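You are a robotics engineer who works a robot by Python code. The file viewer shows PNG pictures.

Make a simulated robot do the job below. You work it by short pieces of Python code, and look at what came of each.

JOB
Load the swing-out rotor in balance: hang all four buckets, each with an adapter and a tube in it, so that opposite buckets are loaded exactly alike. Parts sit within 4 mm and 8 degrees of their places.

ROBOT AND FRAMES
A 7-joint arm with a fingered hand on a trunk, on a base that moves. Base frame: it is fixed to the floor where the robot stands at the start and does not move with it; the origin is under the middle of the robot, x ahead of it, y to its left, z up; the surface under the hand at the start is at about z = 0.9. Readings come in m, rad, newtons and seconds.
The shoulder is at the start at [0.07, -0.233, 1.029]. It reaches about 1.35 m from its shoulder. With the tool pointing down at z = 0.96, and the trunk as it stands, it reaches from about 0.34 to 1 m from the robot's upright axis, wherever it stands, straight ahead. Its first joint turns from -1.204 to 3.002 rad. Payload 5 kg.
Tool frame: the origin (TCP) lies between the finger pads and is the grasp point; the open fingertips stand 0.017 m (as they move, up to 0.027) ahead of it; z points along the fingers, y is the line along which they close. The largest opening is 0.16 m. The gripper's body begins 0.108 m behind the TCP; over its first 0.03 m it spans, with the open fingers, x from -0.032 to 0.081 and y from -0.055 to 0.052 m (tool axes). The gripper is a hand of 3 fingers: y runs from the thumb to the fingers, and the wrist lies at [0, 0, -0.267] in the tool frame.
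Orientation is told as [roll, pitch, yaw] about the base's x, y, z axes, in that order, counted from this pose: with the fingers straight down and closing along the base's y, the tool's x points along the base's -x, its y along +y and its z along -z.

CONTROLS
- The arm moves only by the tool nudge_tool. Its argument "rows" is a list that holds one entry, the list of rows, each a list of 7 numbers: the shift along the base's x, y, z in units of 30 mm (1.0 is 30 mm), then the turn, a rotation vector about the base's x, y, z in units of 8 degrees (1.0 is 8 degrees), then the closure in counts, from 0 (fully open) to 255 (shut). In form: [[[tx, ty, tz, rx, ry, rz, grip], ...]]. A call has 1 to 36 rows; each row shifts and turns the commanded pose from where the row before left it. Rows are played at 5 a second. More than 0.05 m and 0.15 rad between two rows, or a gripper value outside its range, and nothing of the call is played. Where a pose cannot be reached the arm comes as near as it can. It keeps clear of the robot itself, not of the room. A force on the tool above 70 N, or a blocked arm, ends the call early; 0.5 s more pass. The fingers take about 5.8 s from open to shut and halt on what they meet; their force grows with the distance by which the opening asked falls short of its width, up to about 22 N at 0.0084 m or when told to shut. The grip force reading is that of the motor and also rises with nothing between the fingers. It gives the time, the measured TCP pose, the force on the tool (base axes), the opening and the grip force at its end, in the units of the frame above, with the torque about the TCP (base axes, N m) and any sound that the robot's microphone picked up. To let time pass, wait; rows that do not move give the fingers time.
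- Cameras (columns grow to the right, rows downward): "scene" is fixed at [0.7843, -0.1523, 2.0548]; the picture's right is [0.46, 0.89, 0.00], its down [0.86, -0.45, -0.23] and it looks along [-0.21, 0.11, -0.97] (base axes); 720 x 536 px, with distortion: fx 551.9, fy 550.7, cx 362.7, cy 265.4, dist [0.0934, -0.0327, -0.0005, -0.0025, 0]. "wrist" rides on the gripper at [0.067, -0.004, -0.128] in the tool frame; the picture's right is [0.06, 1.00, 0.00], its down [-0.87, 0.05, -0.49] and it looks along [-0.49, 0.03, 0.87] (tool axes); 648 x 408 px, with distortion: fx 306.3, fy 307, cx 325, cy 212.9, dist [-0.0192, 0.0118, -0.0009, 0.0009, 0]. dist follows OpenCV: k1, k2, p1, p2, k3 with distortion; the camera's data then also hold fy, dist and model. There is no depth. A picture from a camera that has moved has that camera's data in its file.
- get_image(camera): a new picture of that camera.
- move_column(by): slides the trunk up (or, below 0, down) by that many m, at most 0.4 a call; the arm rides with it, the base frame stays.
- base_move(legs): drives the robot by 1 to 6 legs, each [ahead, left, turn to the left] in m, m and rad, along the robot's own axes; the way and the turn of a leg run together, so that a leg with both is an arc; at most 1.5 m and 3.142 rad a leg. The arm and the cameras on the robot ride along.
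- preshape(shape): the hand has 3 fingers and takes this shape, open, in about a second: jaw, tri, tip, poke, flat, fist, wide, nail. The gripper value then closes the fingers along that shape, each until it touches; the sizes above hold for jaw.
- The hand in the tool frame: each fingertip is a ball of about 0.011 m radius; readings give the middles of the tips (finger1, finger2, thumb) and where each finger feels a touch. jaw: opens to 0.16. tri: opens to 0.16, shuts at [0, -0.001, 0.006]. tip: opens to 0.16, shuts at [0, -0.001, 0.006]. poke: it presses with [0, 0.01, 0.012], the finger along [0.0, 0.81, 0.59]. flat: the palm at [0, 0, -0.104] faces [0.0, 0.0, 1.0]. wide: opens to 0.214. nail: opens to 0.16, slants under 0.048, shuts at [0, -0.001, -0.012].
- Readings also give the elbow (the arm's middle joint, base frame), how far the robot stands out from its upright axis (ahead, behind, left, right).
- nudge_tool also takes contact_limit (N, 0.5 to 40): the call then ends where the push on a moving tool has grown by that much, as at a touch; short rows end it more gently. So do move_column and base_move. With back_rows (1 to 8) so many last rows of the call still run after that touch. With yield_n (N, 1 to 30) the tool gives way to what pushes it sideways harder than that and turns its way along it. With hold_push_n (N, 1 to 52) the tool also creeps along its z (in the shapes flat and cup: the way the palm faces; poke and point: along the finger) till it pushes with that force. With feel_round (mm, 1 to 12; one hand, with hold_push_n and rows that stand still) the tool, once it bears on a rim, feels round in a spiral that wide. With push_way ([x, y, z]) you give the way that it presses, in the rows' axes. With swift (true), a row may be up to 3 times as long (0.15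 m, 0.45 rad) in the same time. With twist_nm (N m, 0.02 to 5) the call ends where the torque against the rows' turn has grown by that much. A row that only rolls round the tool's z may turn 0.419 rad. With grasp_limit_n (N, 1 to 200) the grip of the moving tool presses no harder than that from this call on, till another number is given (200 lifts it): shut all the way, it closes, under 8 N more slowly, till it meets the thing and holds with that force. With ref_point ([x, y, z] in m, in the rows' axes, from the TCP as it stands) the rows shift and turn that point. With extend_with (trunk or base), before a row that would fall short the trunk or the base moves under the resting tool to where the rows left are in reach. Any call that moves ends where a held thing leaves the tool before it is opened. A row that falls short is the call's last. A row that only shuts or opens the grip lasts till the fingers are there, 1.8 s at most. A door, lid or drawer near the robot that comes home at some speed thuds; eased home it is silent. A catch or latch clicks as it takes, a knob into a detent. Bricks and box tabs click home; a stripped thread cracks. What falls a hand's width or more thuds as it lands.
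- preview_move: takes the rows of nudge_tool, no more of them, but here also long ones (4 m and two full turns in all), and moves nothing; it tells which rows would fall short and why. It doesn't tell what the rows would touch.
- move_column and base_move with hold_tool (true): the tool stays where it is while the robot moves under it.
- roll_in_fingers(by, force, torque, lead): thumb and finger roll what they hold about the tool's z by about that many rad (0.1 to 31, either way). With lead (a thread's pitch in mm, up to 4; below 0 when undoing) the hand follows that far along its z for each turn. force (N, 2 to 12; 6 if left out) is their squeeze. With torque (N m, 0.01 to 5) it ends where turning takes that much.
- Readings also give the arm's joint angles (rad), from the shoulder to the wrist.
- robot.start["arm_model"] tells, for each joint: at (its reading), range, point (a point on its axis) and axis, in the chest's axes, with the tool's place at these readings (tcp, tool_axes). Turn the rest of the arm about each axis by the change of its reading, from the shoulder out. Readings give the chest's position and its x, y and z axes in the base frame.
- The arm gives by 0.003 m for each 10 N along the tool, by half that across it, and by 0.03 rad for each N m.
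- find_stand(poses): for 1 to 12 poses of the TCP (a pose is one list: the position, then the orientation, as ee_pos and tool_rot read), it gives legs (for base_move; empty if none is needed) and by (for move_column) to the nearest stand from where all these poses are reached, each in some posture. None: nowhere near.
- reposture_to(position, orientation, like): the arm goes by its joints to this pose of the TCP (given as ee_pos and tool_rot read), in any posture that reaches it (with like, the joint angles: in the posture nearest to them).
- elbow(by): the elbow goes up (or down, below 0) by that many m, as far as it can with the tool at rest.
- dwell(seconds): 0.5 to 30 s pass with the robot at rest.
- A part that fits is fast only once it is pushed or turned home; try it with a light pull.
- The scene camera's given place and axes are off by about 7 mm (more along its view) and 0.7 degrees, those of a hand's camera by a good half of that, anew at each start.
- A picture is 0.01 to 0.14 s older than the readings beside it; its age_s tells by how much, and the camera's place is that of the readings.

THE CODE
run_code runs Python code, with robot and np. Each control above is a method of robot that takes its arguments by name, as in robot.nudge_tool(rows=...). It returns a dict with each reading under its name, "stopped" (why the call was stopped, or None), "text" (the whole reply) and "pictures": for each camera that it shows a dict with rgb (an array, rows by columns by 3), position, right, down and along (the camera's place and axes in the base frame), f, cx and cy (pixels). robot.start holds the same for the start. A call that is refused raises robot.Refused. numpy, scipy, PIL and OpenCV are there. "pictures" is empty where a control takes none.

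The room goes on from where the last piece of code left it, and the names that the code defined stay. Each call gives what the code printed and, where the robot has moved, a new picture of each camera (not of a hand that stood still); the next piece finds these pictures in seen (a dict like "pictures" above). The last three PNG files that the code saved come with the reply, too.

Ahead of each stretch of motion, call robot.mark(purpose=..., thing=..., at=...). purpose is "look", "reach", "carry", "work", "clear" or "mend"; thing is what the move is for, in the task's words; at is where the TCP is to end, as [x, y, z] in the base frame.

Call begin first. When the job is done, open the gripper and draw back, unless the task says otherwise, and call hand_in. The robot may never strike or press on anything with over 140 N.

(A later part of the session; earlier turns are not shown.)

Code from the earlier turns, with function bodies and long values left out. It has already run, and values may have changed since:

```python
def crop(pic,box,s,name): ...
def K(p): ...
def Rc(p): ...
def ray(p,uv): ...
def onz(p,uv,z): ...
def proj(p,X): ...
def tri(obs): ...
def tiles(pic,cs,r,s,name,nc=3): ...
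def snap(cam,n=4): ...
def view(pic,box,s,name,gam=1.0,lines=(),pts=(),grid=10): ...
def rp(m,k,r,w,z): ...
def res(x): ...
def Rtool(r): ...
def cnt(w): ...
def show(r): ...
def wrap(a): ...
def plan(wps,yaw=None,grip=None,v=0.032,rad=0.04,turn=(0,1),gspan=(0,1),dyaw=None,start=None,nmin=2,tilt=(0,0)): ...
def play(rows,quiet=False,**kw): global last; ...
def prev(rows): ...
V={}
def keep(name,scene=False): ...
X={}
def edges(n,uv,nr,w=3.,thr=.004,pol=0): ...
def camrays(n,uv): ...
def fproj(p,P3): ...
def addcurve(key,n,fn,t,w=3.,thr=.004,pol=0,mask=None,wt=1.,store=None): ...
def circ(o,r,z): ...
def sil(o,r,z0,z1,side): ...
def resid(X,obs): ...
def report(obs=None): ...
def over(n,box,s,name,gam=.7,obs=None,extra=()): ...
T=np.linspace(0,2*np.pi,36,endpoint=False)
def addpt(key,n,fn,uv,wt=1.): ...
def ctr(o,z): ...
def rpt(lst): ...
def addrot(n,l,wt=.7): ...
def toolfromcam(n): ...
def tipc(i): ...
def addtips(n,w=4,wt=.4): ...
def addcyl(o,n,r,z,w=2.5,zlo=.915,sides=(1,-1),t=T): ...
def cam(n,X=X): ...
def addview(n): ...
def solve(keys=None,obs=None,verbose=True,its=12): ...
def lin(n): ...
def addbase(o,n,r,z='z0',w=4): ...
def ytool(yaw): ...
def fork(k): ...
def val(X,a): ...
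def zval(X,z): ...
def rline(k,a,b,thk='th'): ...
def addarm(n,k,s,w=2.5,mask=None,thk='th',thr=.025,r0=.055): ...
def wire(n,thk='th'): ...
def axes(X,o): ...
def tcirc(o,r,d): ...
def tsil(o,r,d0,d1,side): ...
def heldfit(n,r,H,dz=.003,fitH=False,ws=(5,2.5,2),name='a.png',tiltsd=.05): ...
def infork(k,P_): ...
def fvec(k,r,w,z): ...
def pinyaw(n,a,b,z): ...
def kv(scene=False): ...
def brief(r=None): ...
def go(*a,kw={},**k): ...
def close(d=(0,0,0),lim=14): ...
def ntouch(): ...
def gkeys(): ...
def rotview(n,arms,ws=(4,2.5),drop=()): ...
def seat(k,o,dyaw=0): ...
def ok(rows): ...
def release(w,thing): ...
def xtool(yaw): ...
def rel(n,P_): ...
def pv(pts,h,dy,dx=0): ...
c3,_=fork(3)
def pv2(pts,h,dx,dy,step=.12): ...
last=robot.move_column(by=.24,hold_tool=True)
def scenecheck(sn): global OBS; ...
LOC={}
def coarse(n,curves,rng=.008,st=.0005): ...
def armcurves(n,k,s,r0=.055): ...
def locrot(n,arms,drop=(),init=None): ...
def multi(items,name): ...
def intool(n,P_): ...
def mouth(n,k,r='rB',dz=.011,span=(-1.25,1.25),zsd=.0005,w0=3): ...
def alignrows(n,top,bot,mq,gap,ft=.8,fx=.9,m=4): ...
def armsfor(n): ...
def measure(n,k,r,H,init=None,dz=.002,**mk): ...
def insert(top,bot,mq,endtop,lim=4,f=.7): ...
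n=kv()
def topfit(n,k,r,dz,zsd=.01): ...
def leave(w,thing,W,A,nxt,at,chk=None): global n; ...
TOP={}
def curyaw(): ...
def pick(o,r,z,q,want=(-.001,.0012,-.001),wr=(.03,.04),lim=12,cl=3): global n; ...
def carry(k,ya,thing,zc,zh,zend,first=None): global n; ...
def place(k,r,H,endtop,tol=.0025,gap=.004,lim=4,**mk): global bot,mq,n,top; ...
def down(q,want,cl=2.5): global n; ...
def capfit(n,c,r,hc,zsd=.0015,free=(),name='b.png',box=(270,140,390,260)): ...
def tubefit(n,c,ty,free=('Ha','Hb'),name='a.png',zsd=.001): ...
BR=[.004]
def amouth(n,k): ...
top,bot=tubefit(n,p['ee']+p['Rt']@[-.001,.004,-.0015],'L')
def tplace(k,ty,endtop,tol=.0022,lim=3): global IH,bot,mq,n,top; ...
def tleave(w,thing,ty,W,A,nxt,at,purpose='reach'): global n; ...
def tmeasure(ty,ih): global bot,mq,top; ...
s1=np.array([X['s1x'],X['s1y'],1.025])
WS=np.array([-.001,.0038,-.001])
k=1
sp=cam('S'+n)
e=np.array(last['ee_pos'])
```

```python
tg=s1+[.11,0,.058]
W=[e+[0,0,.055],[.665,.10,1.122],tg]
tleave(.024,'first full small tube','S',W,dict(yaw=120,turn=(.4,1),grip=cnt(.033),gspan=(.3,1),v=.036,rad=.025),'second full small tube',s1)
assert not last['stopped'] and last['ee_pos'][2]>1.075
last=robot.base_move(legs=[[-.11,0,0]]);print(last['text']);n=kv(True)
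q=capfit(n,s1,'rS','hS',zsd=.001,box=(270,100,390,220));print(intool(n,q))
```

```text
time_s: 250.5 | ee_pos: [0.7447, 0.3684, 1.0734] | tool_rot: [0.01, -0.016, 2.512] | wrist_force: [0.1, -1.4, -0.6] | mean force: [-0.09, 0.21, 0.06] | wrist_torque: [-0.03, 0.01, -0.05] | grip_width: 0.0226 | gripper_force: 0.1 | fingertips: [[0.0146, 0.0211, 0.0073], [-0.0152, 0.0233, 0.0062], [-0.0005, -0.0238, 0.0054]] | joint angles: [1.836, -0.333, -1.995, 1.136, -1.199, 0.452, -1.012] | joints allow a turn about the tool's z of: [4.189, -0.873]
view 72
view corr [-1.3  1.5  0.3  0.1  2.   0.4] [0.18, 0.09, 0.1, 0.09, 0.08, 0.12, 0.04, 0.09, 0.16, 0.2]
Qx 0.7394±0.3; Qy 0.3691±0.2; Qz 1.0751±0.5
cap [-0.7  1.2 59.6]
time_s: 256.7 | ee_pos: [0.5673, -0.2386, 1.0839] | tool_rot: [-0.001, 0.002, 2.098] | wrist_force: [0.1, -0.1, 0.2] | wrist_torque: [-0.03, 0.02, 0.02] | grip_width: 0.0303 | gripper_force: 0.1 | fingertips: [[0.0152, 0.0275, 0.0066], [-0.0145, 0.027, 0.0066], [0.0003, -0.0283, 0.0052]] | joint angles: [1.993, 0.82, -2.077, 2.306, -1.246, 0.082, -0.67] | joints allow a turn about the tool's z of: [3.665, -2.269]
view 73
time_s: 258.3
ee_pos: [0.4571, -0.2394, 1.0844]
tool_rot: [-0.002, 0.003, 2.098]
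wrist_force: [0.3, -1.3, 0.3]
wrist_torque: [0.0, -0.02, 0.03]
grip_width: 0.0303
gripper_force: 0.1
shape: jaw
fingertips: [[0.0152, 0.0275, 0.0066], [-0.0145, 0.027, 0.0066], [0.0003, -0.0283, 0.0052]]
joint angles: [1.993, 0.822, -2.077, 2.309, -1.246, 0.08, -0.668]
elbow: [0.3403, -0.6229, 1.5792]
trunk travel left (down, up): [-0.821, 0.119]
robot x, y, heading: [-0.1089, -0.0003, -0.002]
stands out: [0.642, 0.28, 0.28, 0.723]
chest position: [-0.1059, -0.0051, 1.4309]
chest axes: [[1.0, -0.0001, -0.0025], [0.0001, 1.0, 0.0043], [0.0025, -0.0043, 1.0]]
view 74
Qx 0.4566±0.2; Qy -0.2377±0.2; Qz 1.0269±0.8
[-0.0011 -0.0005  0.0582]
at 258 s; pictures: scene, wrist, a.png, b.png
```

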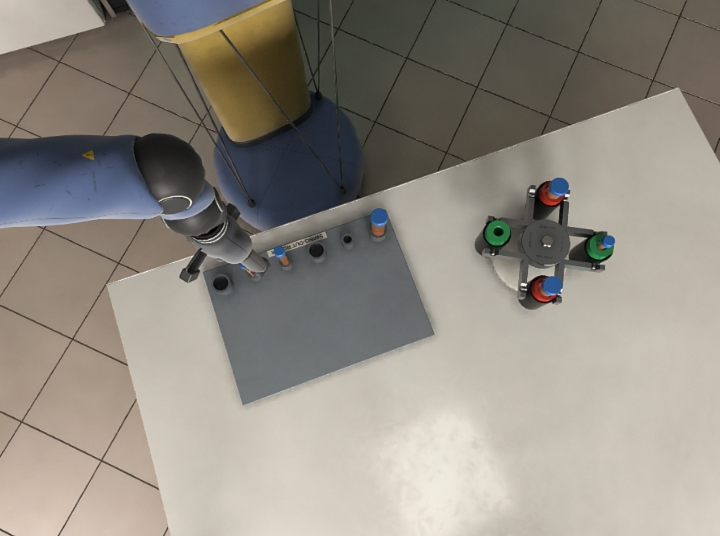

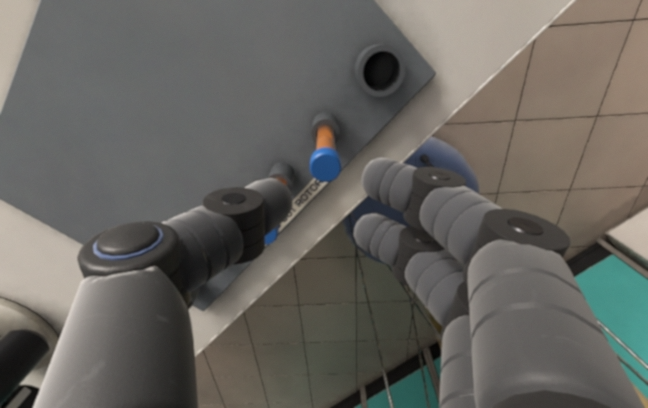

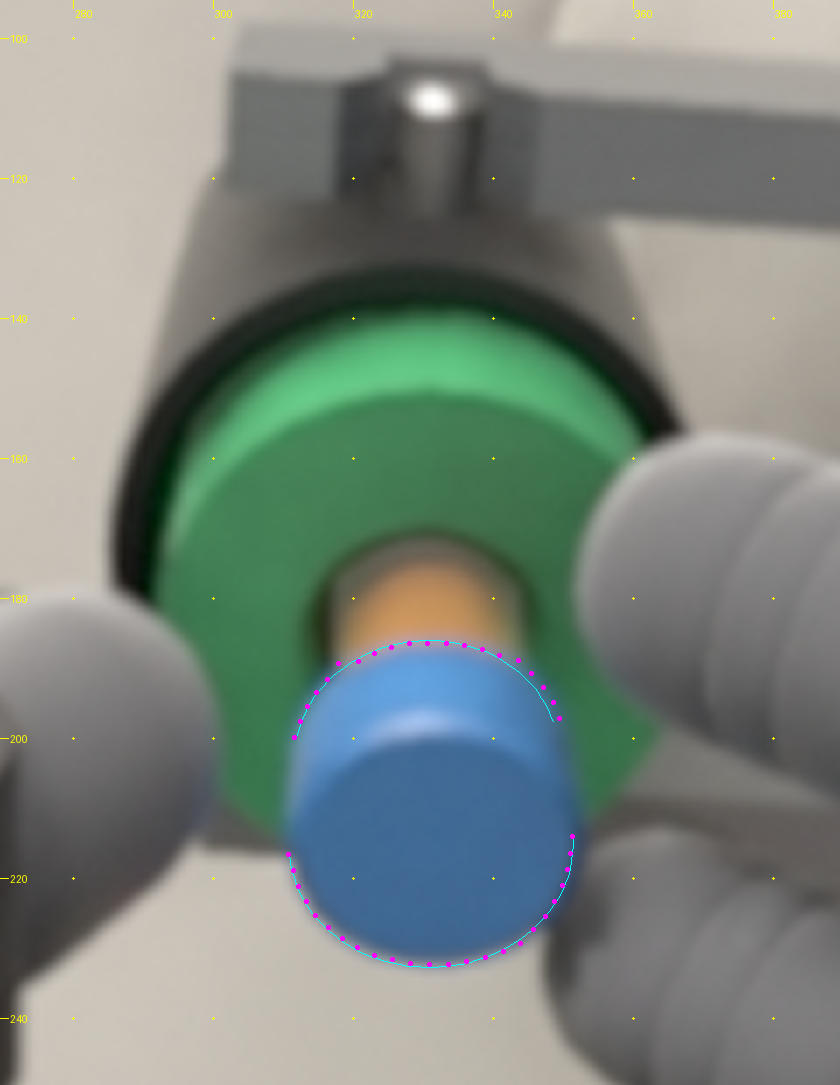

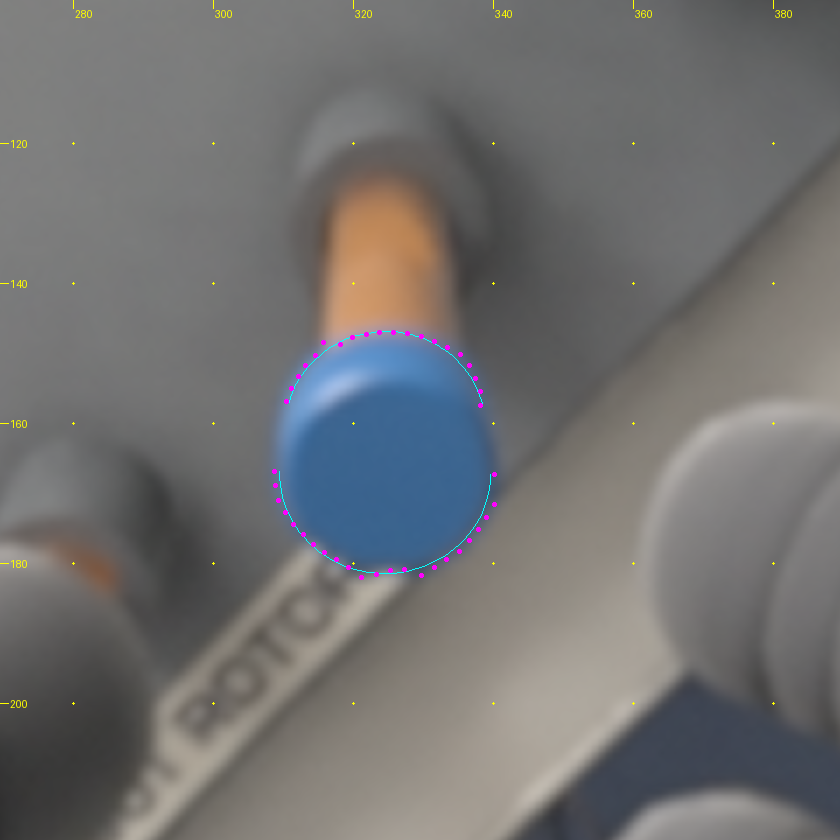

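```python
q=onz(cam(n),fproj(cam(n),q[None])[0],1.026)
down(q,WS);q=capfit(n,q,'rS','hS',zsd=.001);t=intool(n,q);print(t);d=t-WS;assert np.abs(d).max()<.004
d=np.where(np.abs(d)>.001,d*.8,0)
close(cam(n)['Rt']@d,lim=6);assert .005<last['grip_width']<.015 and ntouch()==3
k=3;e=np.array(last['ee_pos']);carry(k,144,'second full small tube',1.19,1.169,1.075,first=[e+[0,0,.105],e+[.06,.04,.166]])
tmeasure('S',WS)
```

```text
time_s: 261.3 | ee_pos: [0.462, -0.2358, 1.024] | tool_rot: [-0.001, 0.002, 2.098] | wrist_force: [0.4, 0.1, 0.0] | wrist_torque: [0.04, -0.03, 0.01] | grip_width: 0.0303 | gripper_force: 0.1 | fingertips: [[0.0152, 0.0275, 0.0066], [-0.0145, 0.027, 0.0066], [0.0003, -0.0283, 0.0052]] | joint angles: [1.897, 0.801, -2.115, 2.271, -1.197, -0.023, -0.691] | joints allow a turn about the tool's z of: [3.665, -2.269]
view 75
Qx 0.4567±0.2; Qy -0.2385±0.2; Qz 1.0272±0.4
[-0.0013  0.0053 -0.0036]
time_s: 262.9 | ee_pos: [0.4593, -0.2363, 1.0263] | tool_rot: [-0.001, 0.002, 2.098] | wrist_force: [-0.1, -1.3, -0.9] | wrist_torque: [0.0, 0.01, 0.02] | grip_width: 0.0074 | gripper_force: 5.2 | fingertips: [[0.0154, 0.0151, 0.0074], [-0.0151, 0.016, 0.0071], [-0.0001, -0.0159, 0.0057]] | touch: [[0.0081, 0.0091, 0.007], [-0.0094, 0.0101, 0.0072], [-0.0009, -0.0068, 0.005]] | joint angles: [1.901, 0.803, -2.114, 2.276, -1.201, -0.021, -0.689] | joints allow a turn about the tool's z of: [3.665, -2.269]
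time_s: 268.3 | ee_pos: [0.6307, 0.2146, 1.1672] | tool_rot: [0.0, -0.003, 2.511] | wrist_force: [0.3, 0.4, -1.4] | wrist_torque: [0.02, 0.04, 0.02] | grip_width: 0.008 | gripper_force: 5.6 | fingertips: [[0.0154, 0.0151, 0.0074], [-0.0151, 0.016, 0.0071], [-0.0001, -0.0159, 0.0057]] | touch: [[0.0079, 0.0107, 0.0066], [-0.0093, 0.0098, 0.0058], [-0.0007, -0.0059, 0.0047]] | joint angles: [2.009, -0.044, -1.974, 1.517, -1.171, 0.457, -0.946] | joints allow a turn about the tool's z of: [4.014, -2.443]
view 76
view corr [-1.9  1.  -0.1  0.4  0.5 -0.4] [0.12, 0.09, 0.05, 0.05, 0.08, 0.04, 0.16, 0.09, 0.18, 0.19, 0.07]
Hx 0.6265±0.3; Hy 0.2132±0.3; Hz 1.1688±0.6; Ha 0.0236±2.1; Hb 0.0187±2.3
in tool [-0.0009  0.0039 -0.0005] [0.0004 0.0004 0.1114]
adapter top [ 1.   2.2 27.8] earlier [ 1.5  0.8 27.8]
top [  1.8  -1.9 125.5] bot [-1.4 -1.  13.5]
at 268 s; pictures: scene, wrist, b.png, a.png
```

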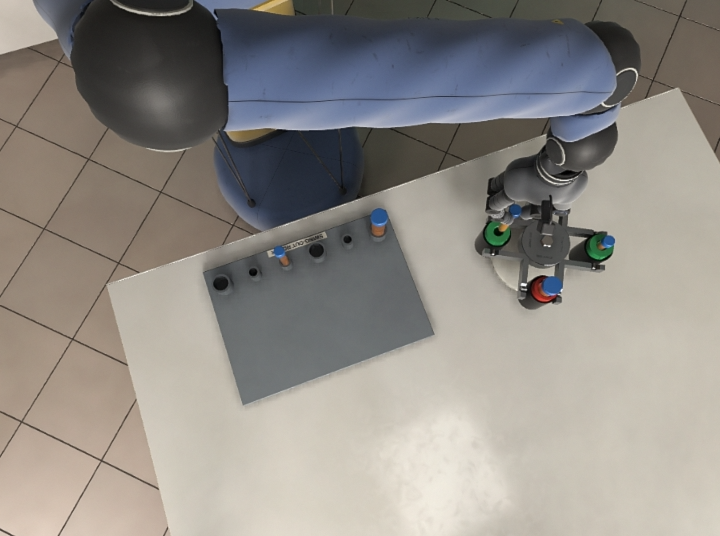

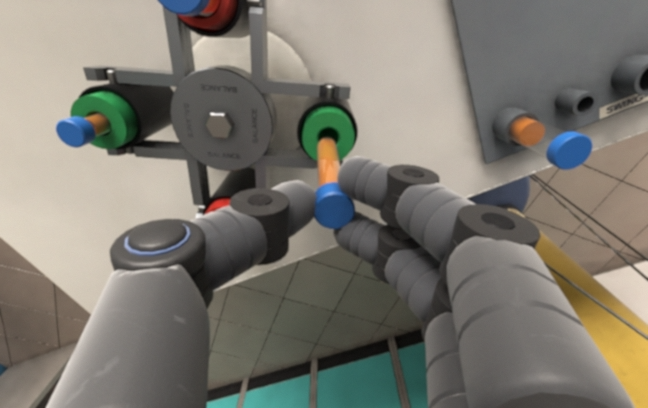

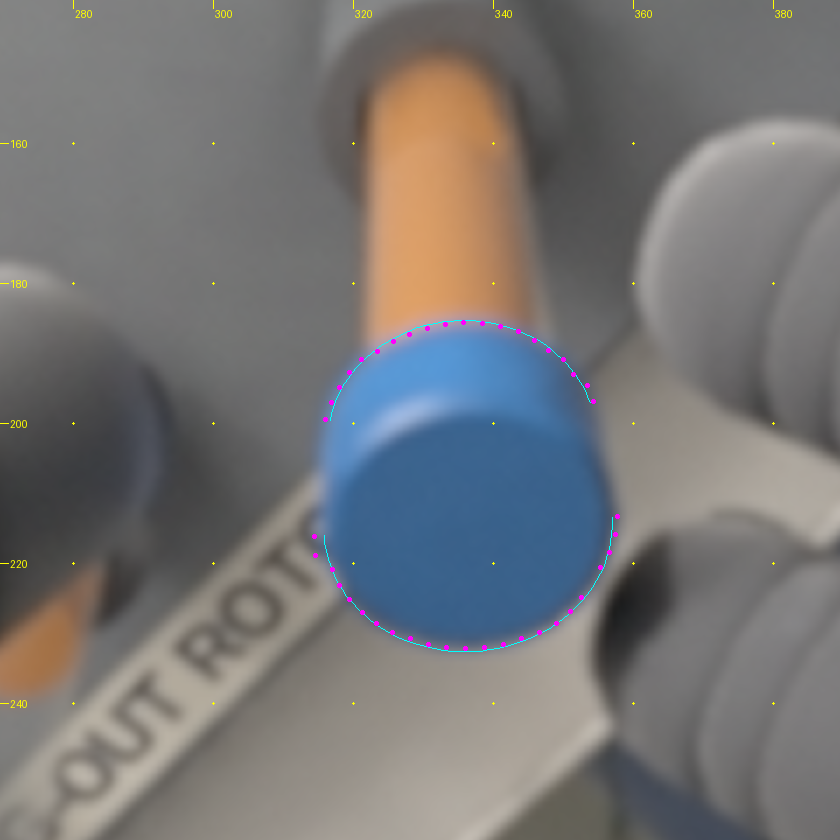

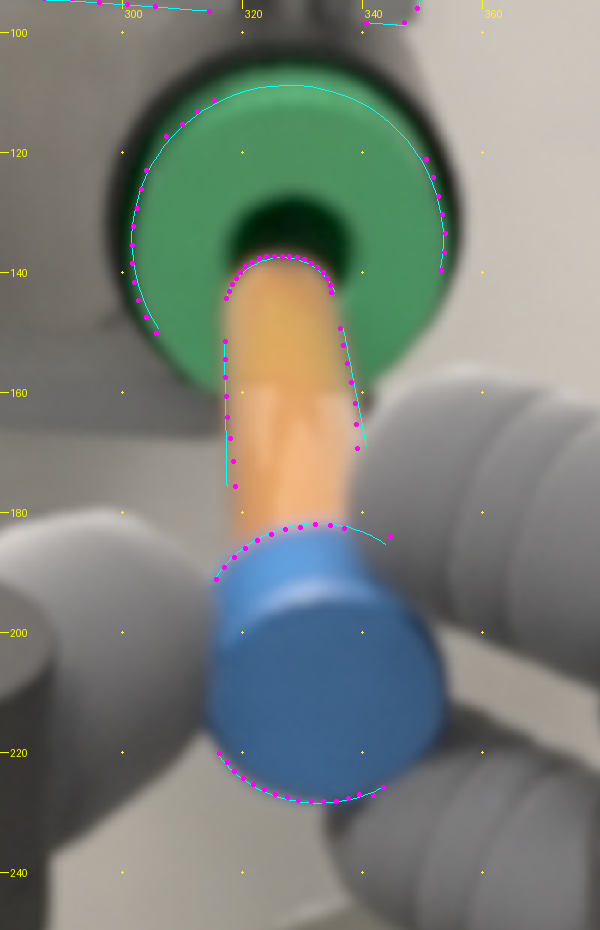

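```python
X['rH']=.0088
def amouth(n,k):
    c=TOP[(k,'rA')].copy();c[2]=X['zt']+.0278;X.update(Qx=c[0],Qy=c[1],Qz=c[2]);O={};p=cam(n);an=np.arctan2(*(p['position']-c)[1::-1])
    for w in(2.5,1.5): addcurve('m',n,circ('Q','rH','Qz'),an+np.linspace(-1.3,1.3,20),w=w,store=O,thr=.02);solve(['Qx','Qy'],O,verbose=False)
    LOC[n].update(O);q=np.array([X['Qx'],X['Qy'],X['Qz']])-HO;print('bore',infork(k,q),'earlier',infork(k,c));return (q+c)/2
HO=np.zeros(3);amouth('69',1);amouth('70',1);HO=np.array([X['Qx'],X['Qy'],0])-np.r_[TOP[(1,'rA')][:2],0];print(HO)
mq=amouth(n,k);print(infork(k,bot)-infork(k,mq))
assert np.linalg.norm((mq-TOP[(k,'rA')])[:2])<.001
tplace(k,'S',.026,lim=2.5)
```

```text
bore [-0.6 -0.4 27.8] earlier [-0.7  0.3 27.8]
bore [-0.4 -0.5 27.8] earlier [-0.7  0.3 27.8]
[ 0.0008 -0.0002  0.    ]
bore [ 1.9  0.3 27.8] earlier [ 1.5  0.8 27.8]
[-1.8  0.  13.5]
time_s: 269.5 | ee_pos: [0.6319, 0.2145, 1.1575] | tool_rot: [0.023, -0.01, 2.509] | wrist_force: [1.3, 0.1, -1.2] | wrist_torque: [0.03, 0.0, -0.01] | grip_width: 0.008 | gripper_force: 6.0 | fingertips: [[0.0154, 0.0151, 0.0074], [-0.0151, 0.016, 0.0071], [-0.0001, -0.0159, 0.0057]] | touch: [[0.0079, 0.0099, 0.0055], [-0.0091, 0.0105, 0.0071], [-0.0008, -0.0062, 0.0052]] | joint angles: [1.997, -0.058, -1.986, 1.497, -1.176, 0.469, -0.96] | joints allow a turn about the tool's z of: [4.014, -2.443]
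view 77
view corr [-1.4  0.8  1.4  0.5 -0.  -0.4] [0.08, 0.08, 0.02, 0.06, 0.06, 0.07, 0.07, 0.13, 0.18, 0.09, 0.06, 0.06]
Hx 0.6272±0.3; Hy 0.2131±0.3; Hz 1.1586±0.6; Ha 0.0077±2.1; Hb 0.0078±2.4
in tool [-0.0012  0.0038 -0.0001] [0.0003 0.0002 0.1118]
bore [ 1.9  0.5 27.8] earlier [ 1.5  0.8 27.8]
top [  1.1  -0.5 115.3] bot [-0.1 -0.3  3.3]
time_s: 274.2 | ee_pos: [0.6315, 0.215, 1.0739] | tool_rot: [0.023, -0.01, 2.509] | wrist_force: [-0.2, 0.5, 1.4] | wrist_torque: [0.01, 0.01, -0.01] | grip_width: 0.0082 | gripper_force: 6.1 | fingertips: [[0.0152, 0.014, 0.0057], [-0.0148, 0.0162, 0.0056], [-0.0001, -0.0159, 0.0057]] | touch: [[0.0087, 0.0097, 0.006], [-0.0086, 0.0104, 0.0062], [-0.0017, -0.0062, 0.0052]] | joint angles: [1.899, -0.07, -2.028, 1.491, -1.131, 0.377, -0.948] | joints allow a turn about the tool's z of: [4.014, -2.443] | stopped in row 21: the force on the tool changed by as much as was asked; the commanded pose now lies on the row's line, as far along as the tool got
went 0.0835999999999999 of 0.08925810640220513 22
view 78
view corr [-0.9  1.1 -0.1  0.6  0.5 -0.7] [0.12, 0.13, 0.11, 0.02, 0.05, 0.05, 0.19, 0.42, 0.08, 0.07]
top now [ 3.1  0.5 59.3]
at 274 s; pictures: scene, wrist, a.png
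```

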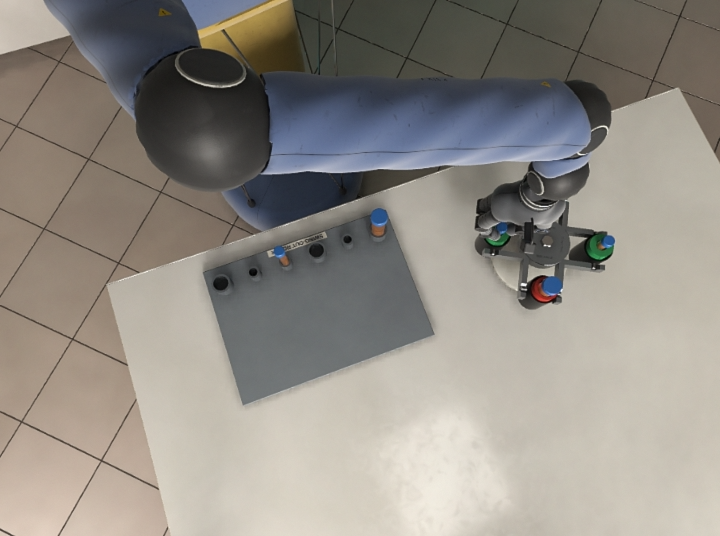

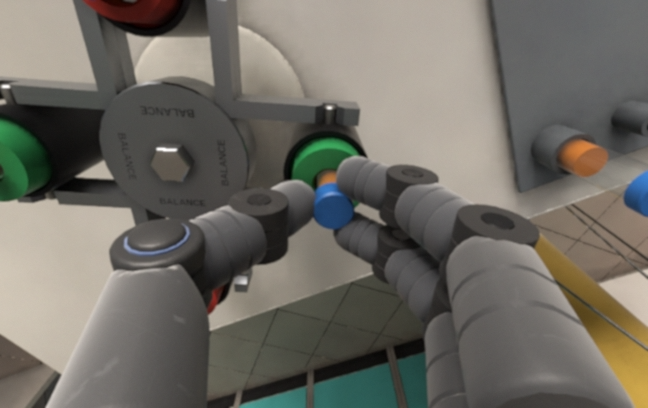

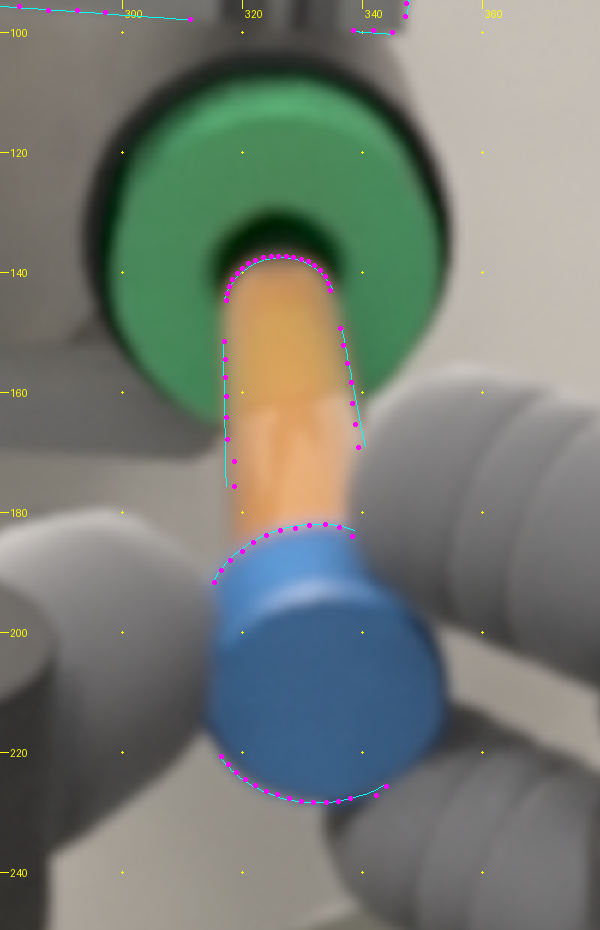

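```python
e=np.array(last['ee_pos']);tg=np.array([.63,.03,1.22])
tleave(.026,'second full small tube','S',[e+[0,0,.07],tg],dict(yaw=80,turn=(.3,1),grip=0,gspan=(.15,1),v=.03,rad=.025),'loaded rotor',tg,purpose='clear')
view(V['S'+n],(465,165,635,320),7,'b.png',.75,grid=20)
view(V[n],(200,170,450,400),5,'c.png',.7,grid=20)
```

```text
time_s: 275.3 | ee_pos: [0.6314, 0.215, 1.0735] | tool_rot: [0.023, -0.01, 2.509] | wrist_force: [0.7, 0.3, 0.2] | mean force: [-0.07, 0.21, 0.74] | wrist_torque: [-0.03, -0.02, -0.01] | grip_width: 0.0253 | gripper_force: 0.0 | fingertips: [[0.0148, 0.0227, 0.0063], [-0.0148, 0.0231, 0.0072], [-0.0004, -0.0247, 0.0049]] | joint angles: [1.897, -0.07, -2.028, 1.491, -1.131, 0.375, -0.948] | joints allow a turn about the tool's z of: [4.014, -2.443]
view 79
view corr [-0.9  1.1 -0.1  0.9  0.9 -1. ] [0.15, 0.1, 0.03, 0.11, 0.05, 0.06, 0.23, 0.27, 0.05, 0.02]
Qx 0.6281±0.3; Qy 0.2126±0.1; Qz 1.0779±0.5
cap [ 2.7  1.3 62.3]
Traceback (most recent call last):
  File "code72", line 3, in <module>
    tleave(.026,'second full small tube','S',[e+[0,0,.07],tg],dict(yaw=80,turn=(.3,1),grip=0,gspan=(.15,1),v=.03,rad=.025),'loaded rotor',tg,purpose='clear')
    ~~~~~~^^^^^^^^^^^^^^^^^^^^^^^^^^^^^^^^^^^^^^^^^^^^^^^^^^^^^^^^^^^^^^^^^^^^^^^^^^^^^^^^^^^^^^^^^^^^^^^^^^^^^^^^^^^^^^^^^^^^^^^^^^^^^^^^^^^^^^^^^^^^^^^^^^^
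  File "code61", line 9, in tleave
    assert infork(k,q)[2]<62
           ^^^^^^^^^^^^^^^^^
AssertionError
at 275 s; pictures: scene, wrist, a.png
```

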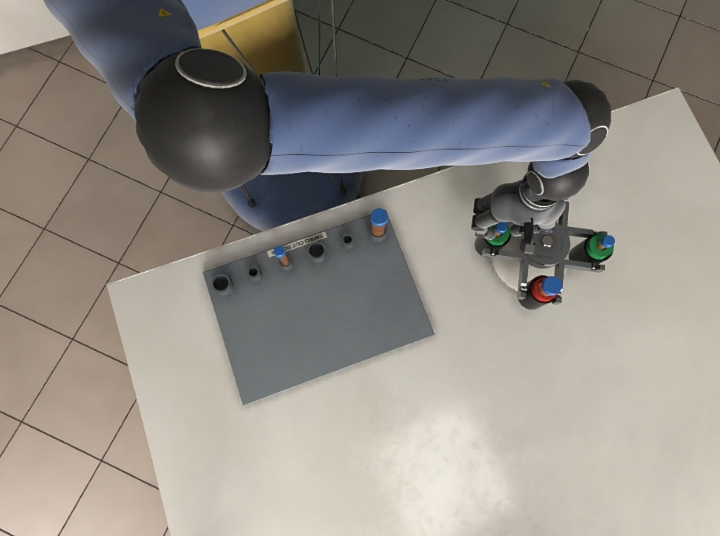

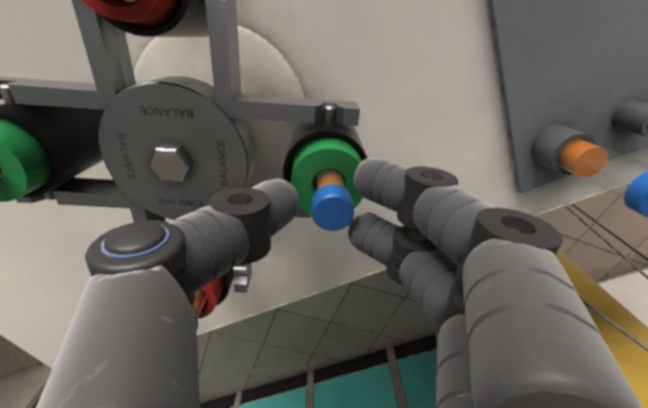

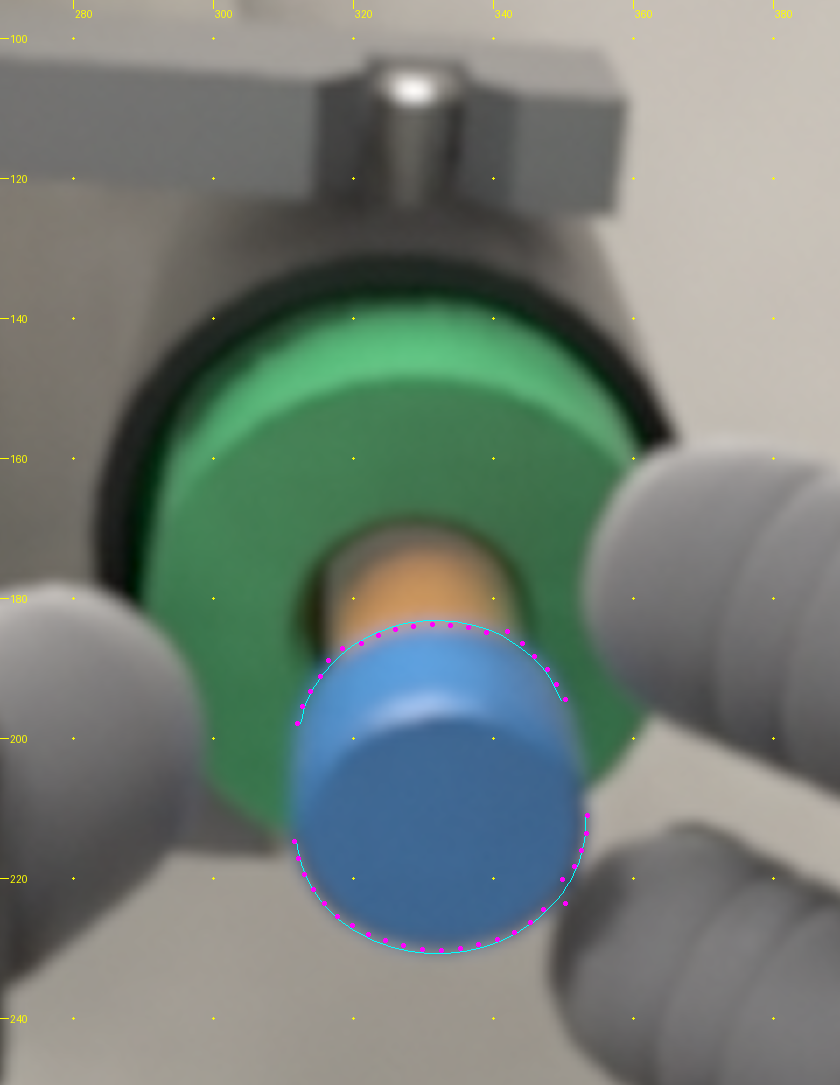

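```python
e=np.array(last['ee_pos']);W=[e+[0,0,.07],tg];A=dict(yaw=80,turn=(.3,1),grip=0,gspan=(.15,1),v=.03,rad=.025)
assert ok(plan(W,**A))
robot.mark(purpose='clear',thing='loaded rotor',at=tg.tolist())
go(W,**A);n=kv(True)
view(V['S'+n],(465,165,635,320),7,'b.png',.75,grid=20)
view(V[n],(200,170,450,400),5,'c.png',.7,grid=20)
```

```text
time_s: 281.7 | ee_pos: [0.6301, 0.0282, 1.2216] | tool_rot: [0.004, -0.003, 1.395] | wrist_force: [-0.3, -0.1, 0.1] | wrist_torque: [0.0, 0.02, -0.02] | grip_width: 0.1593 | gripper_force: 0.0 | fingertips: [[0.0151, 0.0897, 0.006], [-0.0151, 0.0907, 0.0055], [-0.0002, -0.092, 0.0049]] | joint angles: [2.087, 0.274, -1.974, 1.761, -1.227, 0.438, 0.068] | joints allow a turn about the tool's z of: [2.967, -3.316]
view 80
at 282 s; pictures: scene, wrist, b.png, c.png
```

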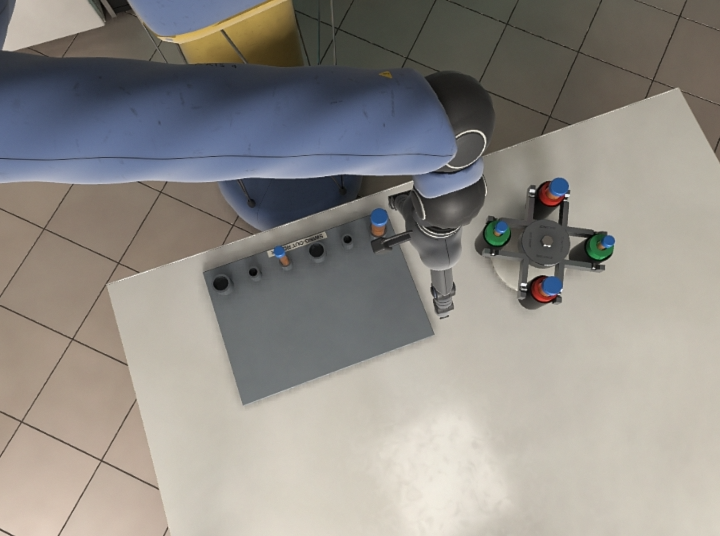

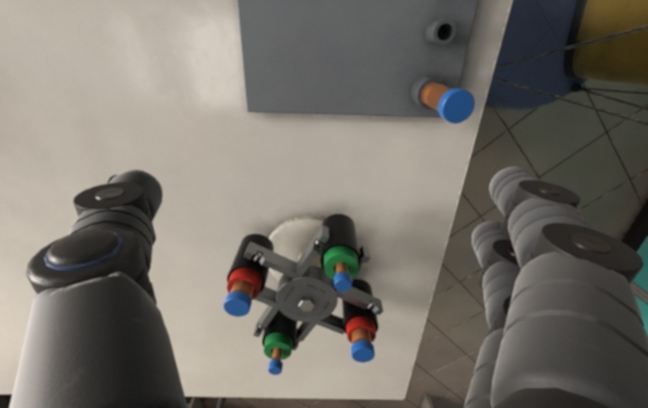

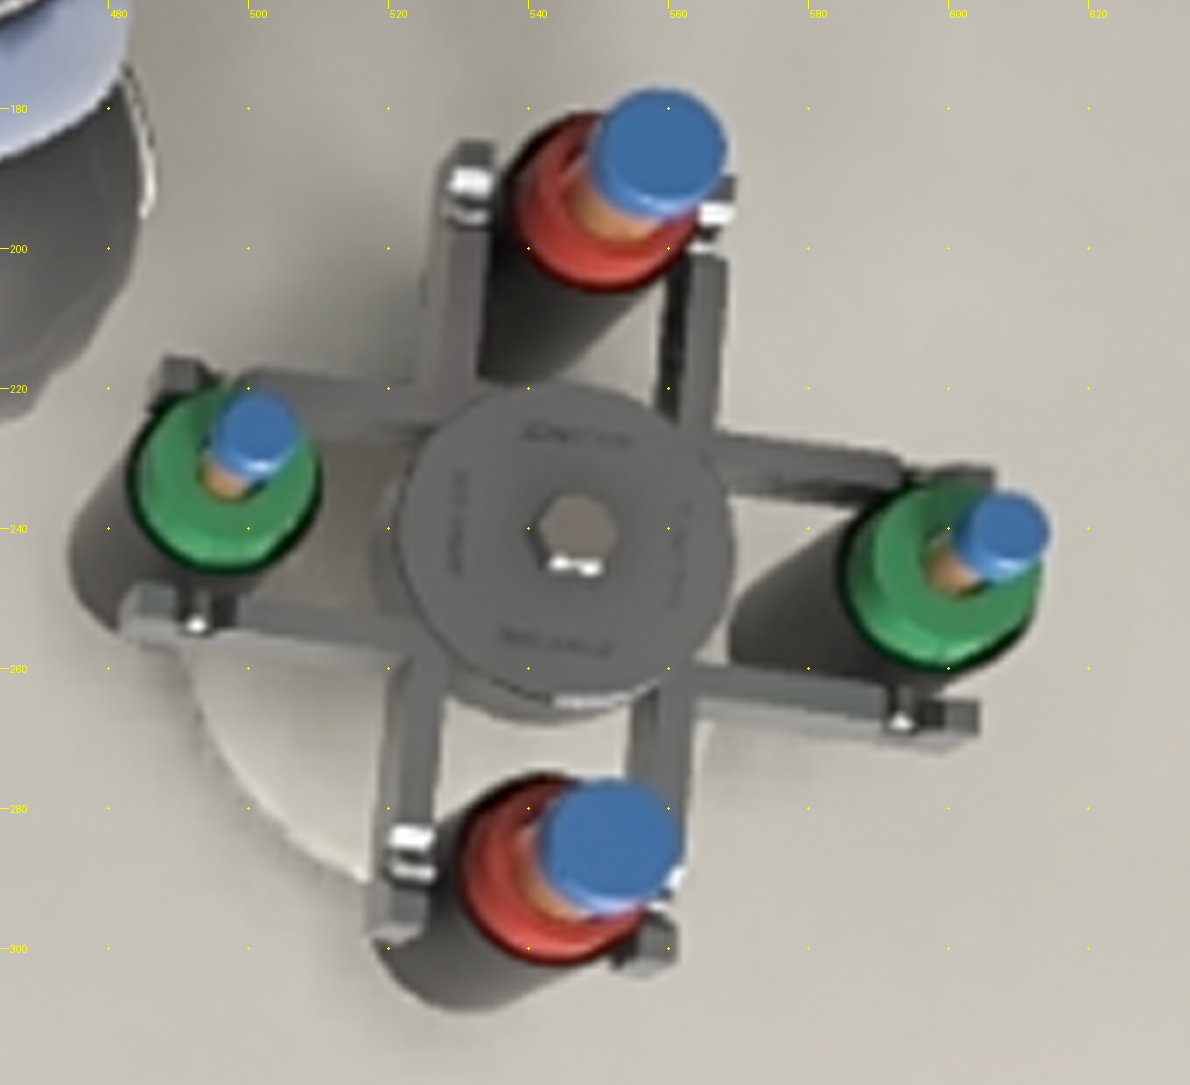

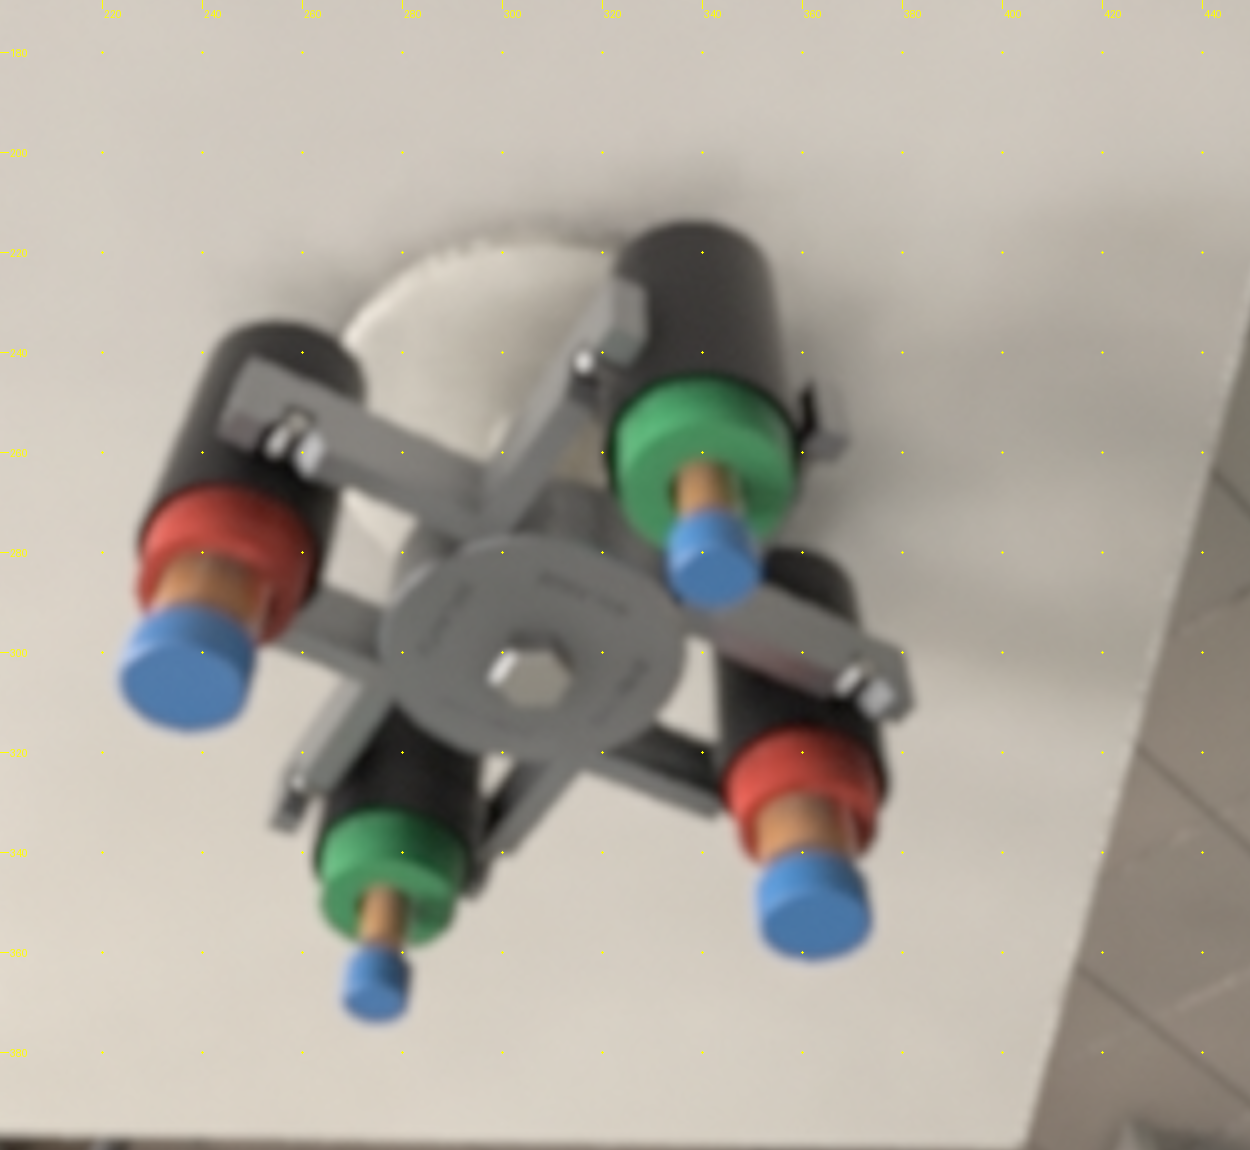

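```python
sc=lambda x,y:(465+x/7-.5,165+y/7-.5);wc=lambda x,y:(200+x/5-.5,170+y/5-.5)
nut,_=tri([(cam('S'+n),sc(578,530)),(cam(n),wc(533,680))]);off=np.r_[nut[:2]-[X['cx'],X['cy']],0];print('nut',nut,off)
for kk,a,b in((0,(612,840),(185,683)),(1,(1007,530),(375,1000)),(2,(662,146),(814,921)),(3,(258,428),(714,574))):
    P_,er=tri([(cam('S'+n),sc(*a)),(cam(n),wc(*b))]);print(kk,infork(kk,P_),er)
```

```text
nut [0.6853 0.2928 1.0244] [0.0005 0.0005 0.    ]
0 [ 2.   0.9 56.9] [array([-0.2,  0.7]), array([0.8, 0.6])]
1 [-0.9  0.1 56.8] [array([0. , 0.5]), array([0.6, 0.3])]
2 [-1.2 -0.7 54.9] [array([0.2, 0.6]), array([0.9, 0.2])]
3 [ 2.2  0.3 56.3] [array([0.1, 0.7]), array([1. , 0.3])]
at 282 s; pictures: none, as the robot has not moved
```

Request:
hand_in()

```text
Handed in.
```

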